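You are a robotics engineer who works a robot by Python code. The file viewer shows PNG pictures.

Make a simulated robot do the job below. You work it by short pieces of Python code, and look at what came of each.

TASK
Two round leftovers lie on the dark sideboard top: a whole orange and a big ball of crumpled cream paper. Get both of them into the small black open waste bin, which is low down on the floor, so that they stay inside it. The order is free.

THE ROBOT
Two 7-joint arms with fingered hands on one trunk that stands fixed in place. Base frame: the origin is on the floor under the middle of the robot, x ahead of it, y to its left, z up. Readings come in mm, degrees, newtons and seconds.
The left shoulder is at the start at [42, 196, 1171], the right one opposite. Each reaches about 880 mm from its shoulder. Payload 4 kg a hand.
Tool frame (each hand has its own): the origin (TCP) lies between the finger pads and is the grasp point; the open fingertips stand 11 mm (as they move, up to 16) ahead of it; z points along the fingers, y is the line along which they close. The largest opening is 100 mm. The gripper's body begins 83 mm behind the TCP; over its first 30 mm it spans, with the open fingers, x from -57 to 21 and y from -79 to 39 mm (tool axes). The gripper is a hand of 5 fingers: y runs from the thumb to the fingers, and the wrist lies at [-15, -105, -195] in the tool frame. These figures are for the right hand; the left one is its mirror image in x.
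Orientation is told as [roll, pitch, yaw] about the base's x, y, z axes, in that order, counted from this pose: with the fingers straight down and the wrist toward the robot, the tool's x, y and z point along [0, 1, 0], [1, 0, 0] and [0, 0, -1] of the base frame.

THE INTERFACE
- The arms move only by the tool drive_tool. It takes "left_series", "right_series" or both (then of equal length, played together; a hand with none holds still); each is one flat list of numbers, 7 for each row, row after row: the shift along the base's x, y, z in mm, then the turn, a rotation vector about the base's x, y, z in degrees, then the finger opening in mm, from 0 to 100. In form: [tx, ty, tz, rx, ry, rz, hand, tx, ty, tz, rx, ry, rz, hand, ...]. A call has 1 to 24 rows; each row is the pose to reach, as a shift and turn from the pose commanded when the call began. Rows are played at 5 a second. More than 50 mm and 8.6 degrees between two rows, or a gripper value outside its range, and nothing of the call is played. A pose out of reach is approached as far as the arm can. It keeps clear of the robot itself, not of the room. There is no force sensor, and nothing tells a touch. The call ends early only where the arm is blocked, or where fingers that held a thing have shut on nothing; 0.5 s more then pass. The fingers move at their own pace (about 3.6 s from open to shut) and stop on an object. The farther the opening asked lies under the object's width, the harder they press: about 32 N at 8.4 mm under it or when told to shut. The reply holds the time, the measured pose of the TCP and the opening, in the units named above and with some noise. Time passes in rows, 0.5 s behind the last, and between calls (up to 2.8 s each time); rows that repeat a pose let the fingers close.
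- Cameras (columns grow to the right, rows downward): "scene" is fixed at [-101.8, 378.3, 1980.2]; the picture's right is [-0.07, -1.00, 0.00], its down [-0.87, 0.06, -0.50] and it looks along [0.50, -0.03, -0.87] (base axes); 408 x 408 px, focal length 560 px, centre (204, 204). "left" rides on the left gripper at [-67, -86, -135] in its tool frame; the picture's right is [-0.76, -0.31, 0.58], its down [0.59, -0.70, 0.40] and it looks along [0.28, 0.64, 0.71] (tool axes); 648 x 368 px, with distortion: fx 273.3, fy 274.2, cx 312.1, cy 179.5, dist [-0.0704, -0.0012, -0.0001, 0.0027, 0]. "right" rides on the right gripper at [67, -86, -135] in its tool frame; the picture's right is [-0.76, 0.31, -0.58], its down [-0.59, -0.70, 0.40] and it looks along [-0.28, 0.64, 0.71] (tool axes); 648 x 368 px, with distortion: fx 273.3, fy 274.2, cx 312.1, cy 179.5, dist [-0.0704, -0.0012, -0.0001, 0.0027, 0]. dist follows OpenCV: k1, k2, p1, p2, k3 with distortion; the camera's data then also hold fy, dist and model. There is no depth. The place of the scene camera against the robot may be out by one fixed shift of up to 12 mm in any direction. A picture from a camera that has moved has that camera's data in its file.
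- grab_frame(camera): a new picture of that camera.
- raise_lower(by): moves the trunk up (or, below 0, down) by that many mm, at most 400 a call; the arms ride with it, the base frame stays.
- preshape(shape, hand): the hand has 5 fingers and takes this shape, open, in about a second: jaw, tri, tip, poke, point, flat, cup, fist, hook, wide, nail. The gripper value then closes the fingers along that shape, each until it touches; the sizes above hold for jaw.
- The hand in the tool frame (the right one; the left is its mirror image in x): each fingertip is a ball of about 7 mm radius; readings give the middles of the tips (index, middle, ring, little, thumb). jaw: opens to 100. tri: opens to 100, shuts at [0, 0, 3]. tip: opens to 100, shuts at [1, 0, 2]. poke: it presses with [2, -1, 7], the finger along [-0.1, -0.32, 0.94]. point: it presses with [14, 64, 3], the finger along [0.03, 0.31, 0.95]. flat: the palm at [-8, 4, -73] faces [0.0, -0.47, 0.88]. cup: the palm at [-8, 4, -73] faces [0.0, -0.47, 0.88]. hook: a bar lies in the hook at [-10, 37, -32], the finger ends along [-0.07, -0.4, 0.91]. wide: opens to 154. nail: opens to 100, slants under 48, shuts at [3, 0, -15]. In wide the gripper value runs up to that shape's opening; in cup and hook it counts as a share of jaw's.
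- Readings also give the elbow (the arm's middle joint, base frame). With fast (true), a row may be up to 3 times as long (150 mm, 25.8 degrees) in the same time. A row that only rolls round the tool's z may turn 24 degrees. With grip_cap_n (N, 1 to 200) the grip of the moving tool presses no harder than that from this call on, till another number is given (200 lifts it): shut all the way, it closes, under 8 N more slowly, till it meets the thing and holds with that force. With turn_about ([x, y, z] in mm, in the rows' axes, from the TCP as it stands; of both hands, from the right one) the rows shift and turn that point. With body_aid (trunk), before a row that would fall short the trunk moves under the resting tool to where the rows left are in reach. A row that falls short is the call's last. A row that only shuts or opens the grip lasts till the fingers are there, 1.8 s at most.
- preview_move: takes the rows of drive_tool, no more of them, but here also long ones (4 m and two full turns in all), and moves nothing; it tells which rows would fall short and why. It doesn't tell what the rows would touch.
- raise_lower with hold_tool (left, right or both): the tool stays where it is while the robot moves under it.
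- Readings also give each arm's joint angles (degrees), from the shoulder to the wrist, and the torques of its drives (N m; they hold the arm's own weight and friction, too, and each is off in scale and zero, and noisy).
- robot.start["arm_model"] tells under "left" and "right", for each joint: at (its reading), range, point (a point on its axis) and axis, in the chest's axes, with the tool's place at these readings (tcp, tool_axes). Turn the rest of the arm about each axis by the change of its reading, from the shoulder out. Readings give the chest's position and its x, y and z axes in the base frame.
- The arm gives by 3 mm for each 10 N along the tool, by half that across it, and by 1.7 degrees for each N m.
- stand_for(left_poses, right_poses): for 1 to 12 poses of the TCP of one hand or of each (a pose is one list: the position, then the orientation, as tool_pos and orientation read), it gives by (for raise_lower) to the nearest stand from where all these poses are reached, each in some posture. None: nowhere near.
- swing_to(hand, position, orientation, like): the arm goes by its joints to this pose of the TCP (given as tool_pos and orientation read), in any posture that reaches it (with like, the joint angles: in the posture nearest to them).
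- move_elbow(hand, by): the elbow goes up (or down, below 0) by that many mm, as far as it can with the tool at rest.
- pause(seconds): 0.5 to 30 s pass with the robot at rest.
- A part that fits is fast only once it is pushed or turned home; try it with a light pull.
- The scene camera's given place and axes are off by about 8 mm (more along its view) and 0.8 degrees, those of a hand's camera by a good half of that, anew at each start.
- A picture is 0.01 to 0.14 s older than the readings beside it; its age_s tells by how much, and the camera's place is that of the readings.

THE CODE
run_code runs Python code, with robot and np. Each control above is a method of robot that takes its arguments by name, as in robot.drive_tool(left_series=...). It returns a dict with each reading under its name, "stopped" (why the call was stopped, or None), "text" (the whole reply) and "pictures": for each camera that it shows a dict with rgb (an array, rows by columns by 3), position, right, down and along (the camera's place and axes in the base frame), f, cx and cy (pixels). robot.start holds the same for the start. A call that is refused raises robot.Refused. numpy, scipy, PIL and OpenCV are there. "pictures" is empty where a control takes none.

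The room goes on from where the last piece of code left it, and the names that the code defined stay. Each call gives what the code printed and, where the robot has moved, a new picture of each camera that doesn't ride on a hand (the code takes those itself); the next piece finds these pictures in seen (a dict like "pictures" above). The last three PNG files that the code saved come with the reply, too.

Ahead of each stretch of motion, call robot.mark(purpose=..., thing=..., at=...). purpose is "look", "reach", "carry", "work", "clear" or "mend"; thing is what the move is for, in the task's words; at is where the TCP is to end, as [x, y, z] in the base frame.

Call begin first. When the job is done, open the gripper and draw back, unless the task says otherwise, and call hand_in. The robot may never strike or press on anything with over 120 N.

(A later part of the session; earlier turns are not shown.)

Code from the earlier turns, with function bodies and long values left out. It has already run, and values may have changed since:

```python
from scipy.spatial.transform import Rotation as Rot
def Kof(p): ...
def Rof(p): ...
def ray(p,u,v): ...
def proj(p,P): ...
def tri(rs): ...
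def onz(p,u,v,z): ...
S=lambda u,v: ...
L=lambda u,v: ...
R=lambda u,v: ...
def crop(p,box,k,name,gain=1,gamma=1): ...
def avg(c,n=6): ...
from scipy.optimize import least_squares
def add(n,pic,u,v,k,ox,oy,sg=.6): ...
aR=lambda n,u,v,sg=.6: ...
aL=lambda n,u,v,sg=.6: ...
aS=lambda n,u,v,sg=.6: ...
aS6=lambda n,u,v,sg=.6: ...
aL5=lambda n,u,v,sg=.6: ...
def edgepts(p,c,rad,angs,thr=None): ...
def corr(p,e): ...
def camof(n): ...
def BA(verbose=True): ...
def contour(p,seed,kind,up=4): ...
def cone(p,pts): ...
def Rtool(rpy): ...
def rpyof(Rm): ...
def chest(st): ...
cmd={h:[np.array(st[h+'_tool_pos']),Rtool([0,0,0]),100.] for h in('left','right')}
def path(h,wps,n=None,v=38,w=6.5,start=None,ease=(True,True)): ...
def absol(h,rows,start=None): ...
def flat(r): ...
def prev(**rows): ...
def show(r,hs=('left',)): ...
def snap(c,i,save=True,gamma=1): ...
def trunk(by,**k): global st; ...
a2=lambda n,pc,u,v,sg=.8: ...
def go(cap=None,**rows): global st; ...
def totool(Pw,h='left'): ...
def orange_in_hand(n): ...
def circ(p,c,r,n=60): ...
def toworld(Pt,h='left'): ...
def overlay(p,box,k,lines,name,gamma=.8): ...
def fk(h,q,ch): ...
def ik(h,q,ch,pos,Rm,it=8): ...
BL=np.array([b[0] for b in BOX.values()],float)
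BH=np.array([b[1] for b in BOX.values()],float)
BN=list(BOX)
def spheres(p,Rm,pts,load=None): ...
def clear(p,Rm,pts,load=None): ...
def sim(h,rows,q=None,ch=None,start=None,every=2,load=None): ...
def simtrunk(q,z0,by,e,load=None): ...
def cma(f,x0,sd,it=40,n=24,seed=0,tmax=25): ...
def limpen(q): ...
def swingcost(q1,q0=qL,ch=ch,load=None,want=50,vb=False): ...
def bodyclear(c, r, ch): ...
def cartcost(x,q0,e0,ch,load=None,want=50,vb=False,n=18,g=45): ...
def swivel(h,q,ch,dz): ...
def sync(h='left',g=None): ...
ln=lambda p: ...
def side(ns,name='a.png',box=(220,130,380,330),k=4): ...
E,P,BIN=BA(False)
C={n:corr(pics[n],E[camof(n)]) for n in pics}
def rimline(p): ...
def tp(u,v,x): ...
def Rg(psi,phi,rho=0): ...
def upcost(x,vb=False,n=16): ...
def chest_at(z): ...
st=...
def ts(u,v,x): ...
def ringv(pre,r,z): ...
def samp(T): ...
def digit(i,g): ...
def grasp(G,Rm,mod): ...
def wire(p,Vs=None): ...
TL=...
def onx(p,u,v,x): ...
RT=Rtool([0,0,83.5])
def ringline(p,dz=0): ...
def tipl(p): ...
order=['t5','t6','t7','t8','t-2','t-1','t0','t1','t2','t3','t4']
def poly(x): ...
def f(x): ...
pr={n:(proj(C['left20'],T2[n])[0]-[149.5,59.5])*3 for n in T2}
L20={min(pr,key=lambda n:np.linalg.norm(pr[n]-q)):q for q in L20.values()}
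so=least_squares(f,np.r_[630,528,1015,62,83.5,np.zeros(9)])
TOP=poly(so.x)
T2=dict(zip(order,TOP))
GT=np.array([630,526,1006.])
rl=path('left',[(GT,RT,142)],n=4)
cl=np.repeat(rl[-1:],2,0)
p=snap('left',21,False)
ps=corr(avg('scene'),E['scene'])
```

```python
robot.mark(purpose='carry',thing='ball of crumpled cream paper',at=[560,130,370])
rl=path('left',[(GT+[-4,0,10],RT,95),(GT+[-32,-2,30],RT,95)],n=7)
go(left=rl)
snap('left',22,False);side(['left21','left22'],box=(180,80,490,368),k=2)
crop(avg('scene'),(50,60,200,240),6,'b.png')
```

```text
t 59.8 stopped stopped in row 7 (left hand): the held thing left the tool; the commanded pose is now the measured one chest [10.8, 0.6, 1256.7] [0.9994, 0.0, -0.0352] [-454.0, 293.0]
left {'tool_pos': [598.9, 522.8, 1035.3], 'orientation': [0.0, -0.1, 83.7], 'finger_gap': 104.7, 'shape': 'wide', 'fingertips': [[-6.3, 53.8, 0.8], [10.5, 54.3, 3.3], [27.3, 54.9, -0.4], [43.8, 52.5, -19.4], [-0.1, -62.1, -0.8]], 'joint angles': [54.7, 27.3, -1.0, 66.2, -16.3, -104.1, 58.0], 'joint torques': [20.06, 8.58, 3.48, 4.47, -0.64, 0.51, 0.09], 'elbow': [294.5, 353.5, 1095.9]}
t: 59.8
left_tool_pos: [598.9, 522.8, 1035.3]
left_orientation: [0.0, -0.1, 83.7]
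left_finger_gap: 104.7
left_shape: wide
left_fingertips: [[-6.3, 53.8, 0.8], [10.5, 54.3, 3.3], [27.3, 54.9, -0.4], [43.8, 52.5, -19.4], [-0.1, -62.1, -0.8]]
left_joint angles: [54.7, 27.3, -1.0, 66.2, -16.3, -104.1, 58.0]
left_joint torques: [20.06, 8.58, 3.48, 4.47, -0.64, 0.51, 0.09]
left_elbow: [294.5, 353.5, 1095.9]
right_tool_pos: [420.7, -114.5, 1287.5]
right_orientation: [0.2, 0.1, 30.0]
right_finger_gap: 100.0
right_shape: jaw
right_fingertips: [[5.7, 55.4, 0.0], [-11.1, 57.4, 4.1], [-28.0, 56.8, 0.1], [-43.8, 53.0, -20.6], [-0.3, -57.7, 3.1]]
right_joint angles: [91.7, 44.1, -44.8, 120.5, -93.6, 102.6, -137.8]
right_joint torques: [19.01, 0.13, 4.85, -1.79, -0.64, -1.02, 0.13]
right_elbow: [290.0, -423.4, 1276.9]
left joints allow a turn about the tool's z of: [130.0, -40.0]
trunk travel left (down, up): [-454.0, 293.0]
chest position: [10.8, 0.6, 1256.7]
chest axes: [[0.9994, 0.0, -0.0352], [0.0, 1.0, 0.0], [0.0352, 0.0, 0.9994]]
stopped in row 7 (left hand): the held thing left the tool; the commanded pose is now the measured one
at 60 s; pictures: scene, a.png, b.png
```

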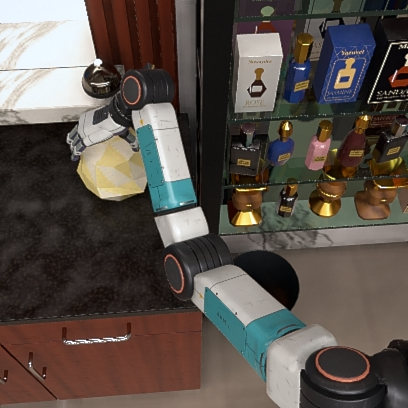

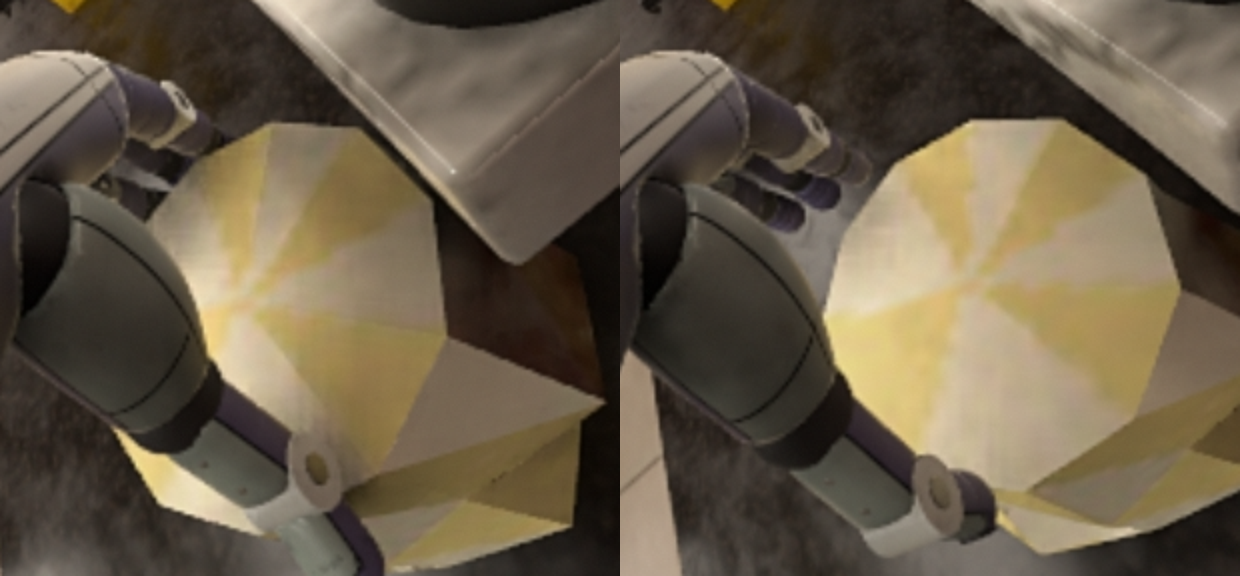

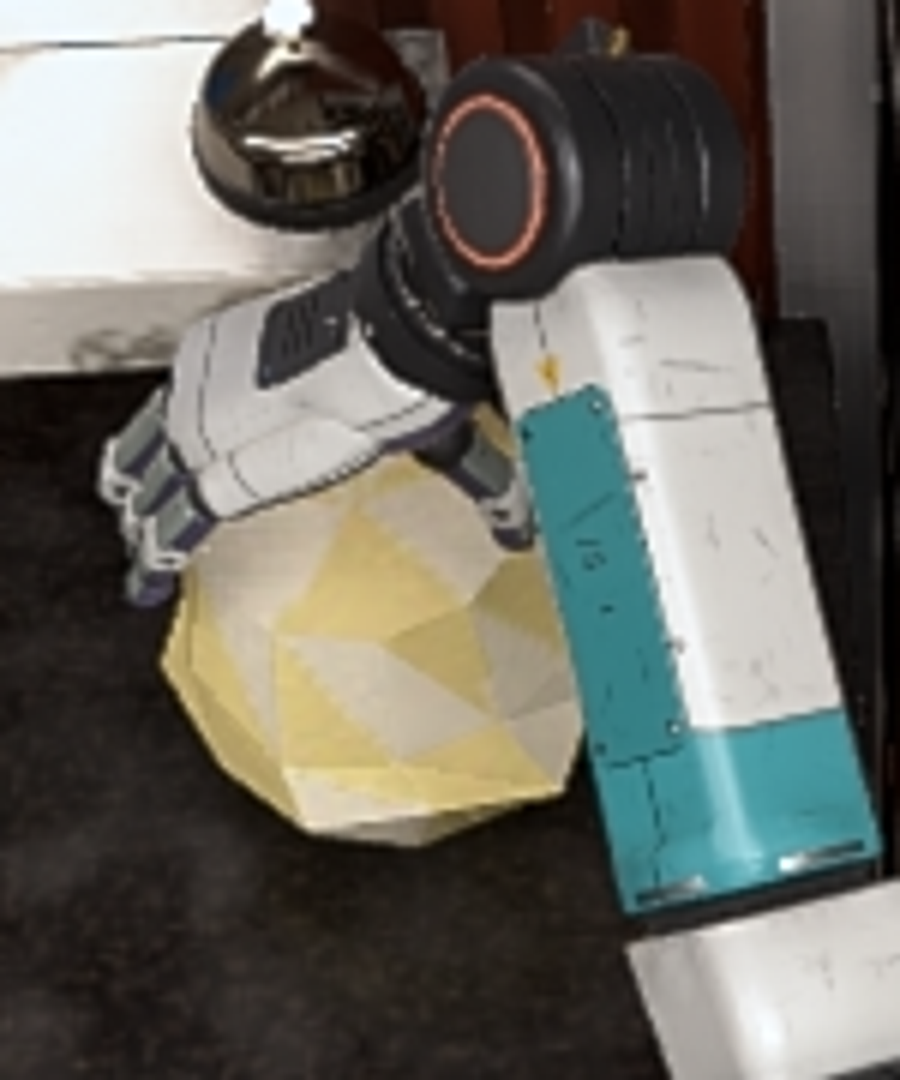

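```python
sync(g=100.)
pl=corr(avg('left'),E['left']);C['left23']=pl;ps=corr(avg('scene'),E['scene']);C['scene23']=ps
EL2=so.x[5:11]
overlay(corr(pl,EL2),(240,100,520,368),4,[(ringline(corr(pl,EL2)),'blue')],'a.png',1)
overlay(ps,(65,115,155,205),12,[(ringline(ps),'blue')],'b.png',1.3)
```

```text
at 60 s; pictures: a.png, b.png
```

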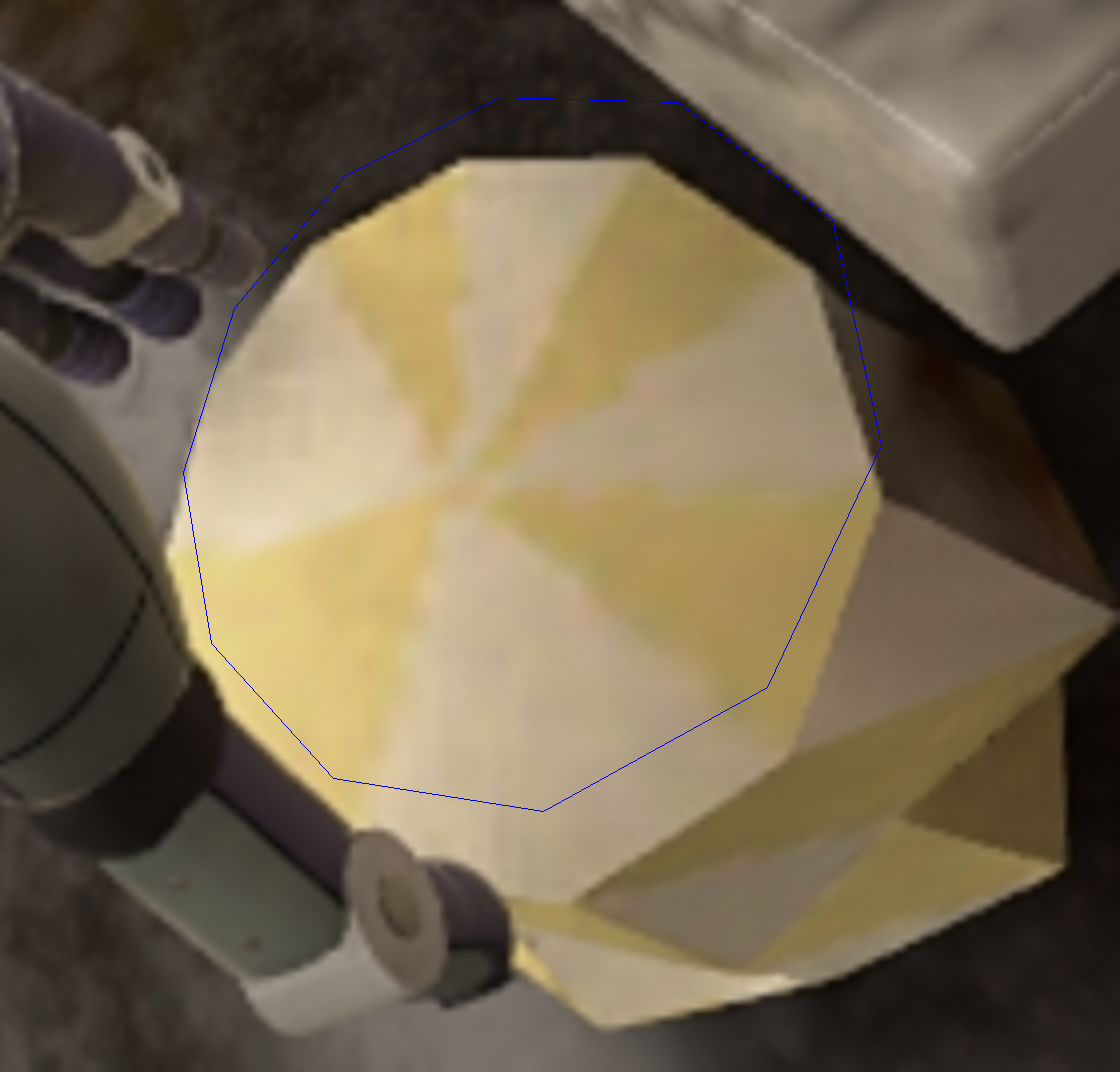

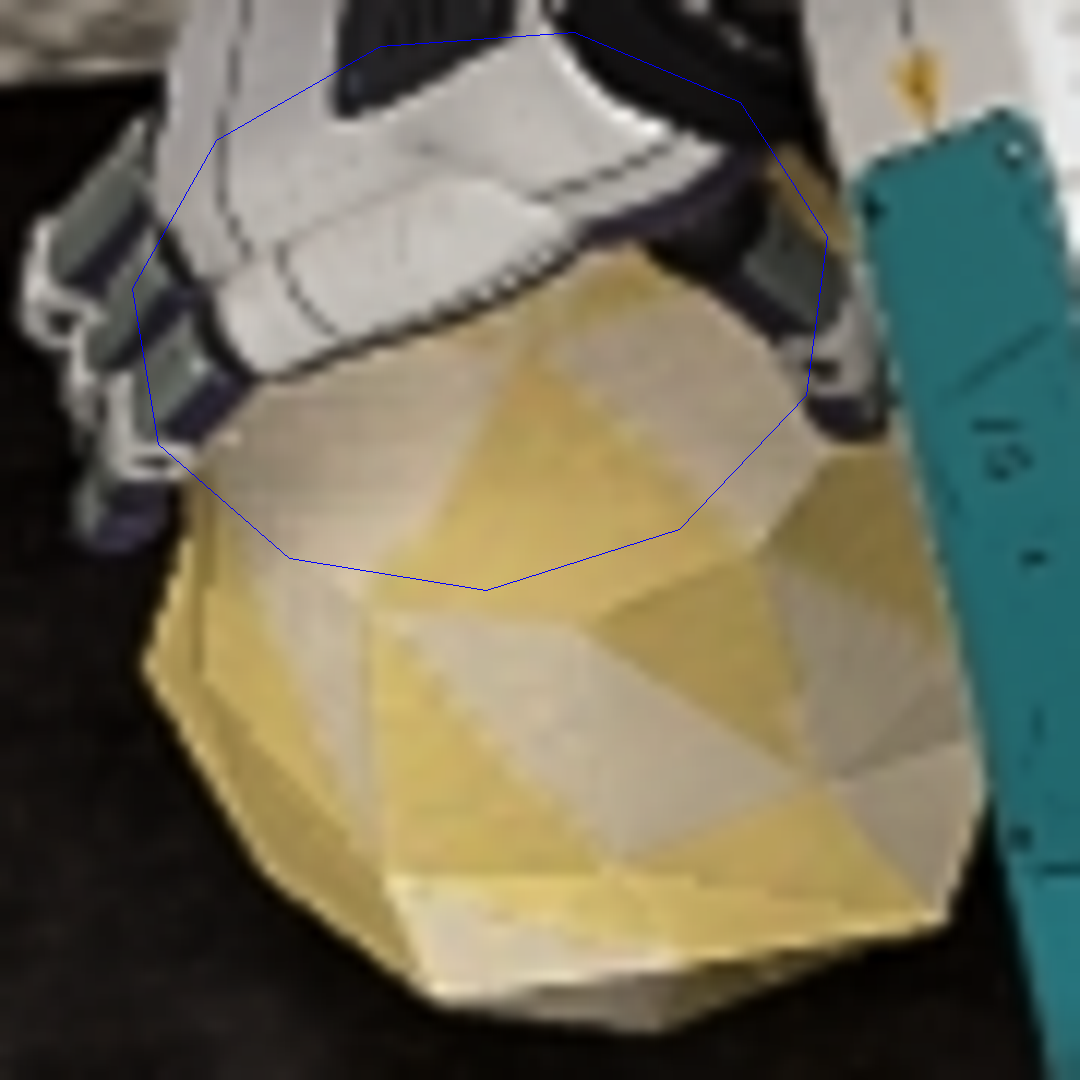

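```python
def fitring(p,pts,x0,z=1017.7,Rr=61.7):
    def f(x):
        Q=dict(zip(order,poly([x[0],x[1],z,Rr,x[2]])));return np.ravel([proj(p,Q[n])[0]-q for n,q in pts.items()])
    s_=least_squares(f,x0);return s_.x,np.abs(s_.fun).max()
pts={n:np.array(q)/4+[239.5,99.5] for n,q in {'t3':(166,555),'t4':(205,385),'t5':(308,245),'t6':(462,158),'t7':(643,156),'t8':(812,270),'t-2':(884,497),'t-1':(793,753),'t0':(575,903)}.items()}
bp,er=fitring(corr(pl,EL2),pts,[622,516,86]);print(bp,er)
print('ledge corner',tri([ray(corr(C['left23'],EL2),975/4+239.5,175/4+99.5),ray(corr(C['left21'],EL2),772/3+149.5,319/3+59.5),ray(corr(C['left20'],EL2),840/3+149.5,442/3+59.5),ray(corr(C['left16'],EL2),1046/2-.5,490/2-.5)]))
az=bp[2]-16.4;RT=Rtool([0,0,az]);B0=np.array([bp[0],bp[1],1005.])
GT=B0-10*RT[:,0]
rA=path('left',[(GT+[-3,0,30],Rtool([0,0,az+2]),146),(GT,RT,146)],n=11);rA[:,6]=146
q,e,_=sim('left',rA,every=5)
def tcp_for(B,az): return (np.array([*B,1005.])-10*Rtool([0,0,az])[:,0],Rtool([0,0,az]),110)
WD=[tcp_for((590,488),az-12),tcp_for((525,455),az-32),tcp_for((450,432),az-48)]
rD=path('left',WD,n=18,start=e);qD,eD,_=sim('left',rD,q,None,e,every=3)
```

```text
[620.05175008 517.82901394  88.28984792] 1.7268401855857007
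ledge corner (array([ 691.9,  482.5, 1056.8]), [0.2, 1.4, 1.2, 2.9])
0 [ 601.  522. 1035.] [ 0. -0. 83.] q [  55.   27.   -1.   66.  -16. -104.   58.] e 0 elb [ 292.  353. 1096.] clr 39 (10, 'post')
5 [ 625.  515. 1035.] [ 0. -0. 75.] q [ 57.  27.  -2.  63. -13. -98.  53.] e 0 elb [ 298.  350. 1104.] clr 36 (14, 'bell')
10 [ 630.  515. 1005.] [ 0.  0. 72.] q [ 54.  27.  -2.  62. -12. -94.  52.] e 0 elb [ 292.  349. 1092.] clr 29 (16, 'ledge')
0 [ 627.  512. 1005.] [ 0.  0. 71.] q [ 53.  27.  -2.  63. -11. -94.  51.] e 0 elb [ 289.  350. 1087.] clr 31 (16, 'ledge')
3 [ 606.  489. 1005.] [ 0.  0. 63.] q [ 46.  28.  -0.  76.  -7. -97.  45.] e 0 elb [ 263.  356. 1059.] clr 29 (11, 'rack')
6 [ 580.  471. 1005.] [ 0.  0. 54.] q [ 39.  29.   2.  88.  -1. -99.  39.] e 0 elb [ 235.  365. 1036.] clr 9 (11, 'rack')
9 [ 550.  455. 1005.] [ 0.  0. 45.] q [  32.   31.    5.   98.    6. -100.   33.] e 0 elb [ 204.  375. 1018.] clr 23 (11, 'post')
12 [ 514.  441. 1005.] [ 0.  0. 36.] q [  25.   32.    9.  108.   13. -101.   28.] e 0 elb [ 170.  385. 1003.] clr 72 (11, 'post')
15 [ 470.  427. 1005.] [ 0.  0. 27.] q [  17.   33.   15.  117.   21. -102.   22.] e 0 elb [130. 393. 991.] clr 112 (20, 'side')
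17 [ 454.  423. 1005.] [ 0.  0. 24.] q [  14.   34.   18.  120.   24. -102.   20.] e 0 elb [115. 394. 987.] clr 112 (20, 'side')
at 60 s; pictures: none, as the robot has not moved
```

```python
ft=np.array([0,.882,.471]);nt=np.array([0,-.471,.882]);FT=np.c_[ft,nt,np.cross(ft,nt)]
CP={'left':np.array([11,67.4,-39.2]),'right':np.array([-11,67.4,-39.2])}
def clamp(h,B,gam,dphi=0,w=84,phi=30,tau=7,roll=0):
    sg=1 if h=='left' else -1;t=np.radians(tau);ph=np.radians(phi)
    n=np.array([0,-sg*np.cos(t),np.sin(t)]);up=np.array([0,sg*np.sin(t),np.cos(t)]);f=np.array([1,0,0])*np.cos(ph)-up*np.sin(ph)
    Rl=np.c_[f,n,np.cross(f,n)]@FT.T;c=np.array([0,sg*w,0])+up*17
    Rp=Rot.from_euler('xyz',[roll,dphi,gam],degrees=True).as_matrix()
    u,_,vt=np.linalg.svd(Rp@Rl)
    return np.array(B)+Rp@(c-Rl@CP[h]),u@vt,100.
HF=np.array([[-67,-86,-135,25],[15,-72,-151,42],[15,-35,-110,42],[0,15,-80,20],[38,15,-80,20],[-5,60,-52,11],[48,60,-55,11],[-5,98,-28,9],[30,98,-28,9],[52,80,-42,8],[-40,0,-70,12]],float)
HM={'left':HF,'right':HF*[-1,1,1,1]}
def sph2(h,p,Rm,pts):
    t=np.linspace(0,1,6)[1:-1,None];Hs=HM[h]
    return np.vstack([pts[1]+t*(pts[3]-pts[1]),pts[3],pts[4],pts[4]+t*(pts[5]-pts[4]),pts[5],Hs[:,:3]@Rm.T+p]),np.r_[[58]*4,66,52,[44]*4,52,Hs[:,3]]
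def clr2(c,r):
    dd=np.maximum(BL[None]-c[:,None],c[:,None]-BH[None]);d=np.linalg.norm(np.maximum(dd,0),axis=2)+np.minimum(dd.max(2),0)-r[:,None]
    i,j=np.unravel_index(d.argmin(),d.shape);return round(d[i,j]),int(i),BN[j],round(d[:12].min())
def sim2(A,Q,ch,every=2,Bs=None):
    Q=dict(Q)
    for i in range(len(next(iter(A.values())))):
        S_={};line=''
        for h in A:
            p,Rm,_=A[h][i];Q[h],e,pts=ik(h,Q[h],ch,p,Rm,12);S_[h]=sph2(h,p,Rm,pts)
            line+=f' | {h[0]} {p.round()} q{Q[h].round()} e{e:.0f} elb{pts[3].round()} {clr2(*S_[h])}'
        if len(S_)==2: line+=' mutual %d'%(np.linalg.norm(S_['left'][0][:,None]-S_['right'][0][None],axis=2)-S_['left'][1][:,None]-S_['right'][1][None]).min()
        if Bs is not None: line+=f' ball{clr2(np.array([Bs[i]]),np.array([90.]))[::2]}'
        if i%every==0 or i==len(A[h])-1:print(i,line)
    return Q
Bc=np.array([450,440,918.]);gam=40
for h in('left','right'):print(h,clamp(h,Bc,gam)[0].round(),rpyof(clamp(h,Bc,gam)[1]).round())
cmd['right']=[np.array(st['right_tool_pos']),Rtool(st['right_orientation']),100.]
rr=path('right',[clamp('right',Bc+[-30,-60,70],gam,w=115),clamp('right',Bc,gam,w=105)],n=20)
rl=path('left',[(eD[0]+[0,0,45],eD[1],100),clamp('left',Bc+[-15,0,70],gam,w=125),clamp('left',Bc,gam,w=105)],n=20,start=eD)
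print([(np.linalg.norm(np.diff(r[:,:3],axis=0),axis=1).max().round(),np.linalg.norm(np.diff(r[:,3:6],axis=0),axis=1).max().round(1)) for r in(rl,rr)])
Q=sim2({'left':absol('left',rl,eD),'right':absol('right',rr)},{'left':qD,'right':np.array(st['right_joint angles'])},chest(st))
```

```text
left [412. 439. 973.] [-82.  30.  68.]
right [442. 402. 973.] [82. 30. 12.]
[(np.float64(37.0), np.float64(10.4)), (np.float64(36.0), np.float64(10.2))]
0  | l [ 454.  423. 1023.] q[  16.   35.   18.  121.   25. -105.   20.] e1 elb[125. 399. 994.] (112, 21, 'post', 142) | r [ 421. -103. 1284.] q[  91.   43.  -45.  120.  -93.  102. -135.] e0 elb[ 296. -415. 1274.] (52, 19, 'rack', 188) mutual 365
2  | l [ 453.  423. 1050.] q[  20.   36.   18.  121.   26. -109.   21.] e0 elb[ 140.  405. 1005.] (114, 21, 'post', 136) | r [ 421.  -48. 1266.] q[  86.   39.  -45.  118.  -93.   96. -119.] e0 elb[ 311. -396. 1248.] (47, 19, 'rack', 165) mutual 342
4  | l [ 446.  428. 1050.] q[  18.   32.   25.  123.   28. -108.   25.] e1 elb[133. 391. 991.] (130, 21, 'post', 134) | r [ 421.   13. 1241.] q[  79.   35.  -45.  119.  -96.   87. -103.] e0 elb[ 321. -375. 1209.] (48, 19, 'rack', 148) mutual 311
6  | l [ 433.  435. 1050.] q[  15.   26.   35.  124.   30. -107.   30.] e0 elb[124. 363. 970.] (130, 4, 'side', 130) | r [ 422.   72. 1212.] q[  71.   30.  -47.  120. -103.   78.  -90.] e0 elb[ 324. -350. 1164.] (50, 18, 'rack', 141) mutual 298
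8  | l [ 417.  444. 1049.] q[  15.   18.   47.  126.   34. -105.   37.] e0 elb[121. 324. 949.] (125, 4, 'side', 125) | r [ 424.  129. 1179.] q[  63.   25.  -51.  119. -113.   70.  -79.] e0 elb[ 321. -319. 1117.] (50, 18, 'rack', 140) mutual 302
10  | l [ 400.  453. 1048.] q[  15.   10.   58.  128.   37. -103.   44.] e0 elb[124. 279. 935.] (127, 4, 'side', 127) | r [ 425.  184. 1143.] q[  56.   18.  -54.  116. -123.   62.  -72.] e0 elb[ 310. -280. 1073.] (51, 18, 'rack', 142) mutual 292
12  | l [ 385.  462. 1047.] q[  17.    2.   67.  129.   39. -101.   51.] e0 elb[133. 239. 930.] (103, 20, 'side', 123) | r [ 428.  237. 1106.] q[  50.   11.  -57.  110. -132.   56.  -68.] e0 elb[ 294. -238. 1038.] (51, 18, 'rack', 139) mutual 252
14  | l [ 375.  468. 1045.] q[ 19.  -3.  73. 130.  41. -99.  57.] e1 elb[141. 210. 930.] (86, 20, 'side', 123) | r [ 430.  289. 1066.] q[  46.    4.  -60.  101. -138.   49.  -68.] e0 elb[ 279. -195. 1017.] (47, 18, 'post', 134) mutual 212
16  | l [ 370.  470. 1043.] q[ 20.  -5.  75. 131.  42. -98.  59.] e0 elb[145. 198. 932.] (78, 20, 'side', 123) | r [ 436.  340. 1024.] q[  44.   -3.  -63.   88. -141.   42.  -71.] e0 elb[ 270. -152. 1012.] (42, 18, 'post', 128) mutual 181
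18  | l [393. 458. 986.] q[ 19. -11.  74. 125.  41. -88.  51.] e0 elb[137. 159. 931.] (21, 20, 'side', 124) | r [453. 379. 981.] q[  45.   -9.  -66.   73. -137.   32.  -77.] e0 elb[ 268. -113. 1021.] (16, 20, 'side', 111) mutual 152
19  | l [398. 455. 973.] q[ 19. -12.  74. 123.  40. -86.  49.] e0 elb[136. 151. 932.] (8, 20, 'side', 121) | r [456. 386. 973.] q[  46.  -10.  -67.   69. -136.   31.  -79.] e0 elb[ 268. -106. 1024.] (8, 20, 'side', 107) mutual 148
at 60 s; pictures: none, as the robot has not moved
```

```python
az=bp[2]-32.7;RT=Rtool([0,0,az])
def tcp_for(B,az,g=105,z=1004.): return (np.array([*B,z])-2.5*Rtool([0,0,az])[:,0],Rtool([0,0,az]),g)
GT=tcp_for(bp[:2],az)[0]
rA=path('left',[(GT+[-3,0,29],Rtool([0,0,az+2]),145),(GT,RT,145)],n=11);rA[:,6]=145
q,e,_=sim('left',rA,every=3);print([round(x[0][2]) for x in absol('left',rA)])
WD=[tcp_for((580,500),az-16),tcp_for((520,472),az-26),tcp_for((450,440),az-28)]
rD=path('left',WD,n=16,start=e);rD[:,6]=105;qD,eD,_=sim('left',rD,q,None,e,every=2);prev(left=rA)
```

```text
0 [ 600.  522. 1035.] [ 0. -0. 82.] q [  54.   27.   -1.   67.  -16. -104.   57.] e 0 elb [ 290.  354. 1094.] clr 40 (10, 'post')
3 [ 608.  519. 1035.] [ 0. -0. 70.] q [ 52.  29.  -1.  70. -10. -99.  48.] e 0 elb [ 281.  362. 1087.] clr 47 (10, 'post')
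6 [ 616.  517. 1034.] [ 0. -0. 61.] q [ 51.  30.  -0.  71.  -5. -96.  41.] e 0 elb [ 275.  367. 1084.] clr 34 (18, 'ledge')
9 [ 622.  516. 1011.] [-0.  0. 56.] q [ 49.  30.   0.  70.  -2. -91.  38.] e 0 elb [ 268.  368. 1076.] clr 24 (18, 'ledge')
10 [ 622.  516. 1004.] [ 0.  0. 56.] q [ 48.  30.   0.  70.  -2. -90.  38.] e 0 elb [ 266.  368. 1073.] clr 23 (18, 'ledge')
[1035, 1035, 1035, 1035, 1035, 1034, 1034, 1033, 1028, 1011, 1004]
0 [ 621.  516. 1004.] [ 0.  0. 55.] q [ 48.  30.   1.  71.  -1. -90.  37.] e 0 elb [ 265.  369. 1072.] clr 24 (18, 'ledge')
2 [ 612.  512. 1004.] [ 0.  0. 49.] q [ 45.  31.   2.  75.   2. -90.  32.] e 0 elb [ 252.  376. 1063.] clr 28 (18, 'ledge')
4 [ 596.  505. 1004.] [ 0.  0. 44.] q [ 41.  33.   4.  81.   7. -91.  28.] e 0 elb [ 234.  383. 1050.] clr 40 (18, 'ledge')
6 [ 575.  495. 1004.] [ 0.  0. 38.] q [ 36.  34.   6.  88.  12. -92.  24.] e 0 elb [ 214.  390. 1038.] clr 44 (11, 'post')
8 [ 545.  481. 1004.] [ 0.  0. 32.] q [ 29.  35.  10.  97.  17. -94.  21.] e 1 elb [ 185.  397. 1023.] clr 63 (11, 'post')
10 [ 512.  466. 1004.] [ 0.  0. 29.] q [ 23.  35.  13. 105.  20. -97.  20.] e 0 elb [ 159.  400. 1010.] clr 91 (11, 'post')
12 [ 482.  452. 1004.] [ 0.  0. 28.] q [  18.   35.   16.  112.   21. -100.   21.] e 0 elb [135. 399. 998.] clr 111 (20, 'side')
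14 [ 456.  440. 1004.] [ 0.  0. 28.] q [  14.   34.   19.  119.   22. -102.   21.] e 0 elb [116. 397. 990.] clr 111 (20, 'side')
15 [ 451.  438. 1004.] [ 0.  0. 28.] q [  13.   34.   19.  120.   22. -102.   22.] e 0 elb [113. 397. 988.] clr 111 (20, 'side')
every row is in reach
left fingertips at the last pose, as now bent (base frame): [[657.0, 557.0, 1004.0], [644.0, 569.0, 1002.0], [631.0, 578.0, 1005.0], [615.0, 585.0, 1025.0], [587.0, 466.0, 1004.0]]
at 60 s; pictures: scene
```

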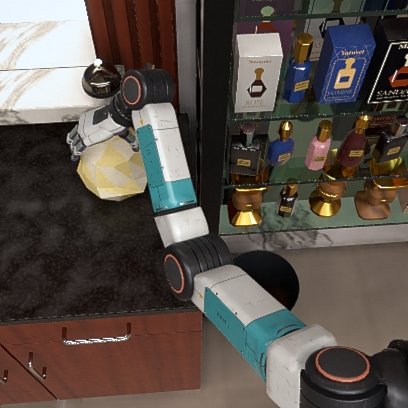

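```python
robot.mark(purpose='mend',thing='ball of crumpled cream paper',at=[622,516,1004])
rA=path('left',[(GT+[-3,0,29],Rtool([0,0,az+2]),144),(GT,RT,144)],n=12);rA[:,6]=144
cl=np.repeat(rA[-1:],2,0);cl[:,6]=105
go(cap=4,left=np.vstack([rA,cl]))
T2=dict(zip(order,poly([bp[0],bp[1],1017.7,61.7,bp[2]])))
p=corr(snap('left',24,False),EL2);overlay(p,(150,60,520,368),3,[(ringline(p),'blue')]+tipl(p),'a.png',1.0)
ps=corr(avg('scene'),E['scene']);overlay(ps,(50,60,200,210),7,[(ringline(ps),'blue')],'b.png',1)
```

```text
t 64.1 stopped None chest [10.8, 0.6, 1256.7] [0.9994, 0.0001, -0.0352] [-454.0, 293.0]
left {'tool_pos': [622.5, 515.6, 1004.6], 'orientation': [-0.1, 0.1, 55.8], 'finger_gap': 119.9, 'shape': 'wide', 'fingertips': [[-6.7, 66.3, -5.9], [10.9, 66.4, -1.5], [27.2, 66.6, -4.5], [43.9, 56.8, -23.3], [0.5, -68.8, -2.2]], 'joint angles': [48.5, 29.6, 0.8, 69.8, -2.5, -90.1, 37.5], 'joint torques': [18.08, 9.8, 4.2, 4.5, -0.49, 0.56, 0.15], 'elbow': [269.9, 368.2, 1075.9]}
at 64 s; pictures: scene, a.png, b.png
```

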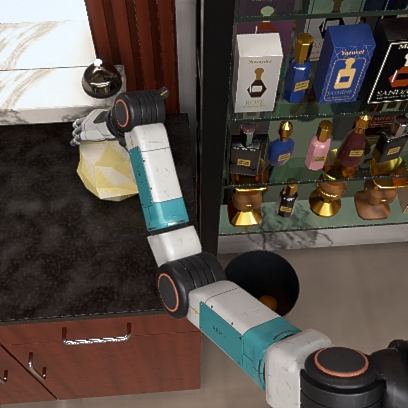

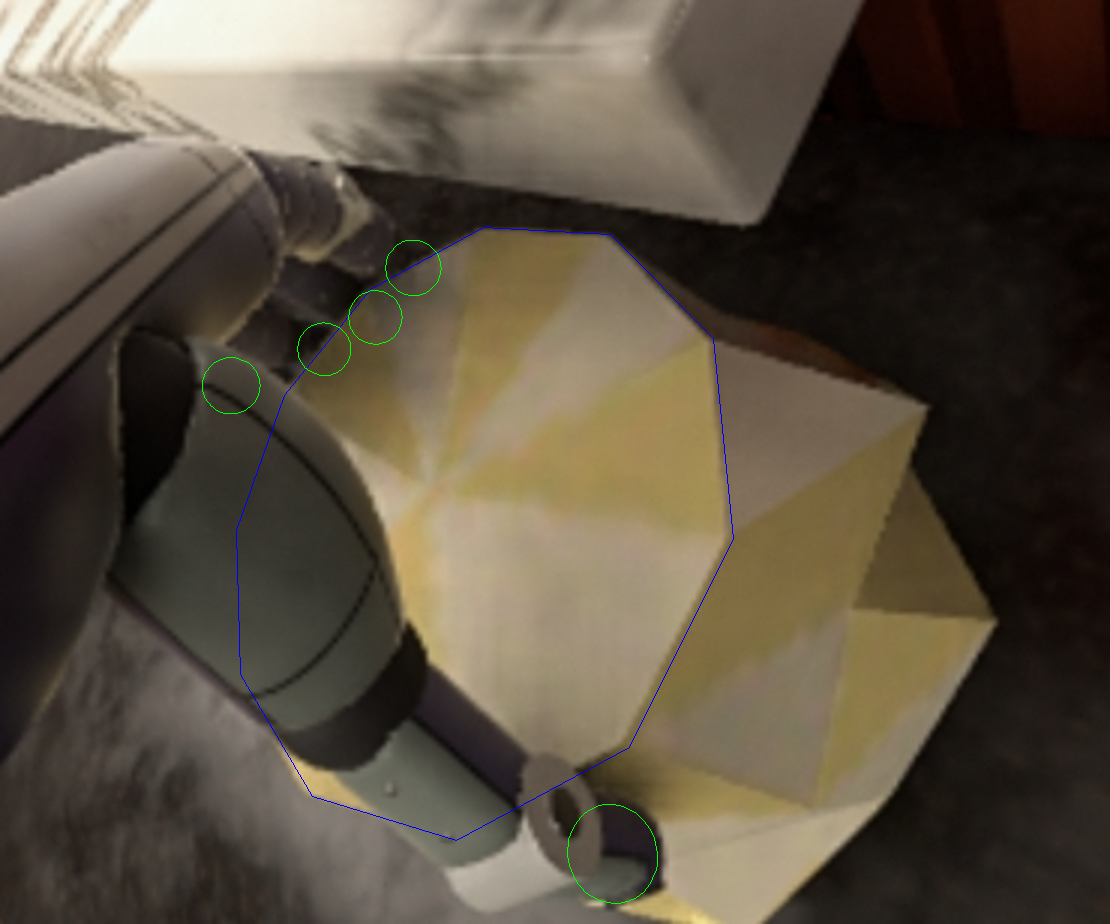

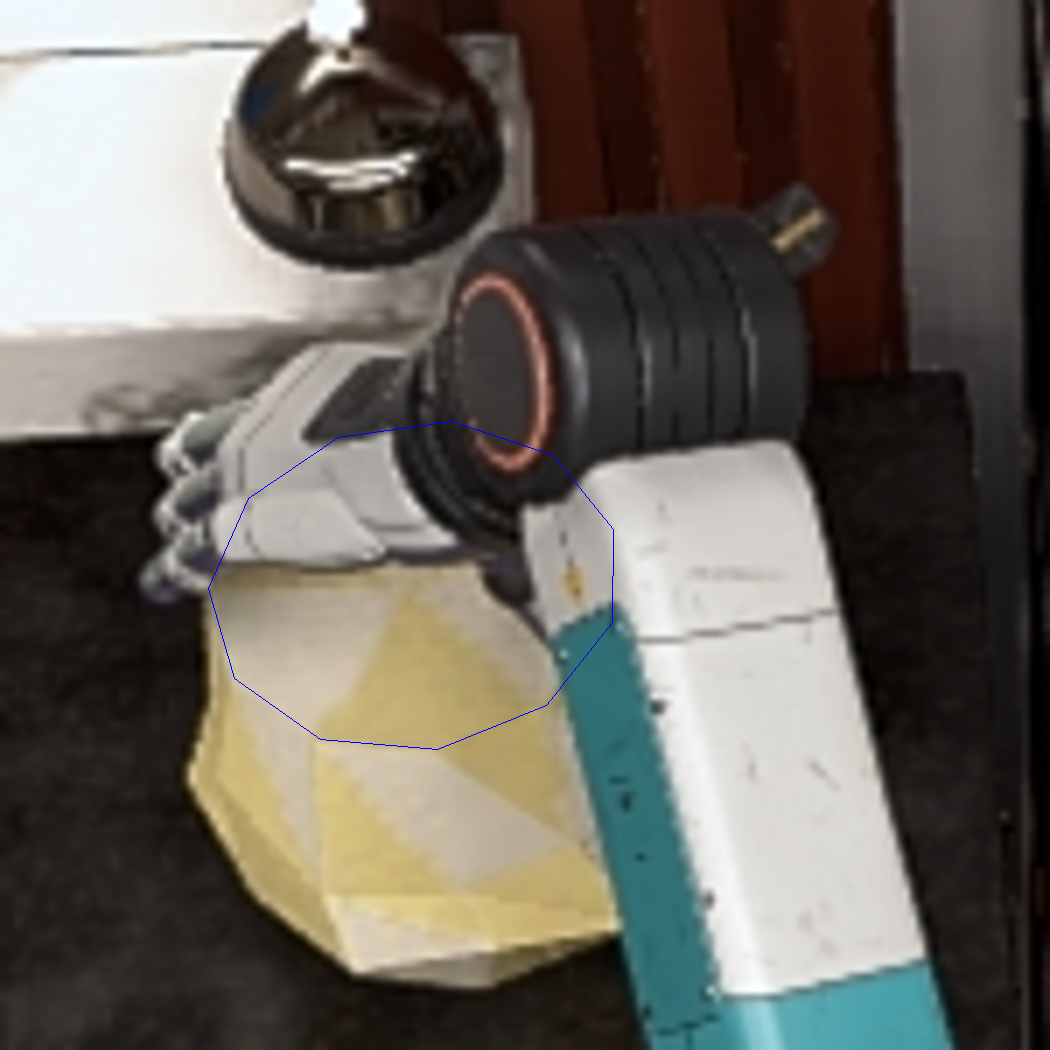

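```python
robot.mark(purpose='work',thing='ball of crumpled cream paper',at=[451,438,1008])
rD=path('left',[tcp_for((612,514),az-2,z=1007),tcp_for((560,490),az-19,z=1008)],n=8);rD[:,6]=105
sim('left',rD,every=3)
go(left=rD)
snap('left',25,False);side(['left24','left25'],box=(180,80,490,368),k=2)
crop(avg('scene'),(50,60,200,240),6,'b.png')
```

```text
0 [ 618.  514. 1006.] [ 0.  0. 54.] q [ 47.  30.   1.  72.  -2. -91.  36.] e 0 elb [ 263.  368. 1069.] clr 27 (18, 'ledge')
3 [ 587.  500. 1008.] [ 0.  0. 46.] q [ 40.  32.   4.  84.   5. -93.  30.] e 0 elb [ 232.  380. 1046.] clr 39 (11, 'post')
6 [ 564.  489. 1008.] [ 0.  0. 38.] q [ 34.  34.   7.  91.  12. -94.  24.] e 0 elb [ 207.  390. 1032.] clr 46 (11, 'post')
7 [ 561.  488. 1008.] [ 0.  0. 37.] q [ 34.  34.   8.  92.  13. -94.  23.] e 0 elb [ 204.  391. 1031.] clr 48 (11, 'post')
t 66.1 stopped None chest [10.7, 0.6, 1256.7] [0.9994, 0.0, -0.0351] [-454.0, 293.0]
left {'tool_pos': [561.7, 489.0, 1009.6], 'orientation': [-0.2, 0.1, 36.6], 'finger_gap': 112.2, 'shape': 'wide', 'fingertips': [[-5.9, 63.1, -2.9], [11.2, 64.2, -0.1], [27.2, 66.6, -4.5], [43.4, 53.5, -21.0], [0.2, -66.5, -0.6]], 'joint angles': [33.8, 33.6, 8.2, 92.0, 12.6, -94.2, 23.0], 'joint torques': [14.96, 12.29, 5.86, 4.12, -0.33, 0.91, 0.1], 'elbow': [205.5, 388.6, 1028.9]}
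at 66 s; pictures: scene, a.png, b.png
```

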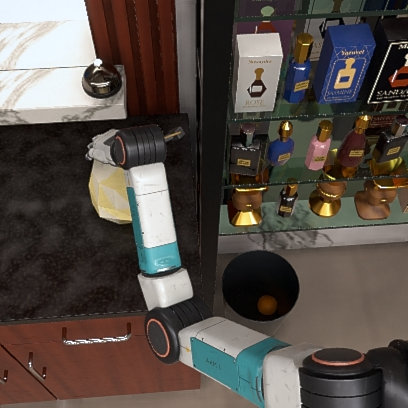

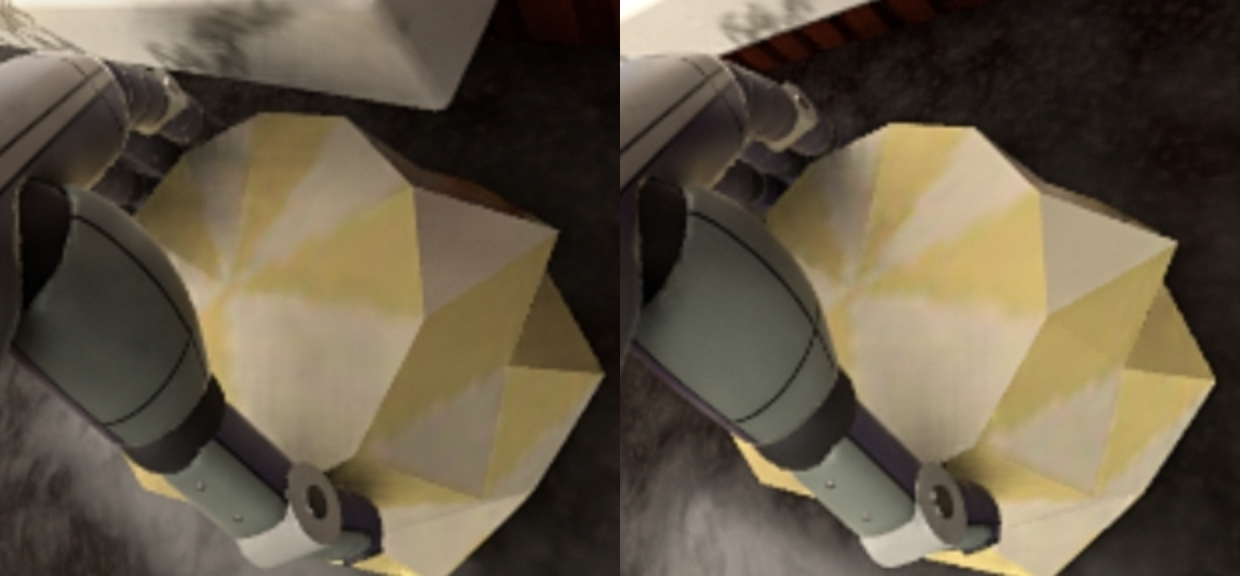

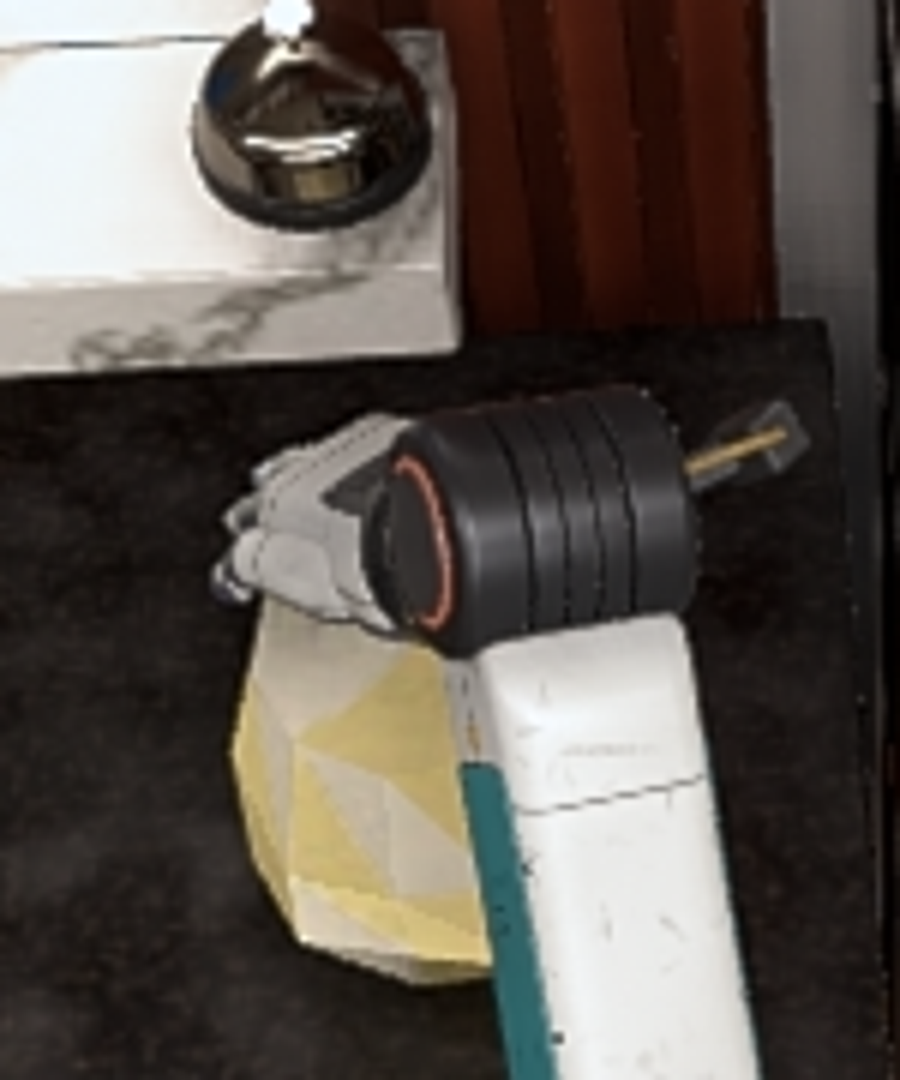

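```python
robot.mark(purpose='work',thing='ball of crumpled cream paper',at=[447,441,1006])
rD=path('left',[tcp_for((530,477),40,z=1005.5),tcp_for((445,442),62,z=1005.5)],n=11);rD[:,6]=105
q,e,o=sim('left',rD,every=3)
if min(x[3][0] for x in o)>35:
    go(left=rD)
p=corr(snap('left',26,False),EL2);crop(p,(220,100,500,368),4,'a.png')
ps=corr(avg('scene'),E['scene']);crop(ps,(60,150,240,330),6,'b.png');snap('right',26);
```

```text
0 [ 555.  485. 1007.] [ 0.  0. 37.] q [ 33.  33.   8.  94.  12. -95.  24.] e 0 elb [ 201.  389. 1027.] clr 49 (11, 'post')
3 [ 514.  468. 1006.] [ 0.  0. 43.] q [  26.   32.   11.  105.    9. -102.   30.] e 0 elb [ 175.  384. 1007.] clr 64 (11, 'post')
6 [ 477.  452. 1006.] [ 0.  0. 51.] q [  22.   30.   12.  113.    3. -109.   37.] e 0 elb [159. 376. 992.] clr 81 (11, 'post')
9 [ 450.  442. 1006.] [ 0.  0. 61.] q [  21.   29.   11.  118.   -3. -114.   43.] e 7 elb [153. 366. 983.] clr 89 (11, 'post')
10 [ 447.  441. 1006.] [ 0.  0. 62.] q [  21.   28.   11.  118.   -4. -114.   44.] e 10 elb [154. 363. 981.] clr 89 (11, 'post')
t 68.7 stopped None chest [10.7, 0.4, 1257.0] [0.9994, 0.0001, -0.0351] [-454.0, 293.0]
left {'tool_pos': [447.7, 441.4, 1007.4], 'orientation': [0.0, 0.2, 61.8], 'finger_gap': 111.8, 'shape': 'wide', 'fingertips': [[-5.9, 63.1, -2.9], [10.5, 62.4, 0.1], [27.2, 66.6, -4.5], [43.4, 53.5, -21.0], [-0.2, -62.3, 0.4]], 'joint angles': [23.0, 19.5, 16.4, 118.1, -13.5, -115.2, 33.1], 'joint torques': [12.02, 9.68, 3.03, 3.03, -0.41, 0.59, 0.13], 'elbow': [171.9, 318.7, 967.9]}
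at 69 s; pictures: scene, a.png, b.png, right26.png
```

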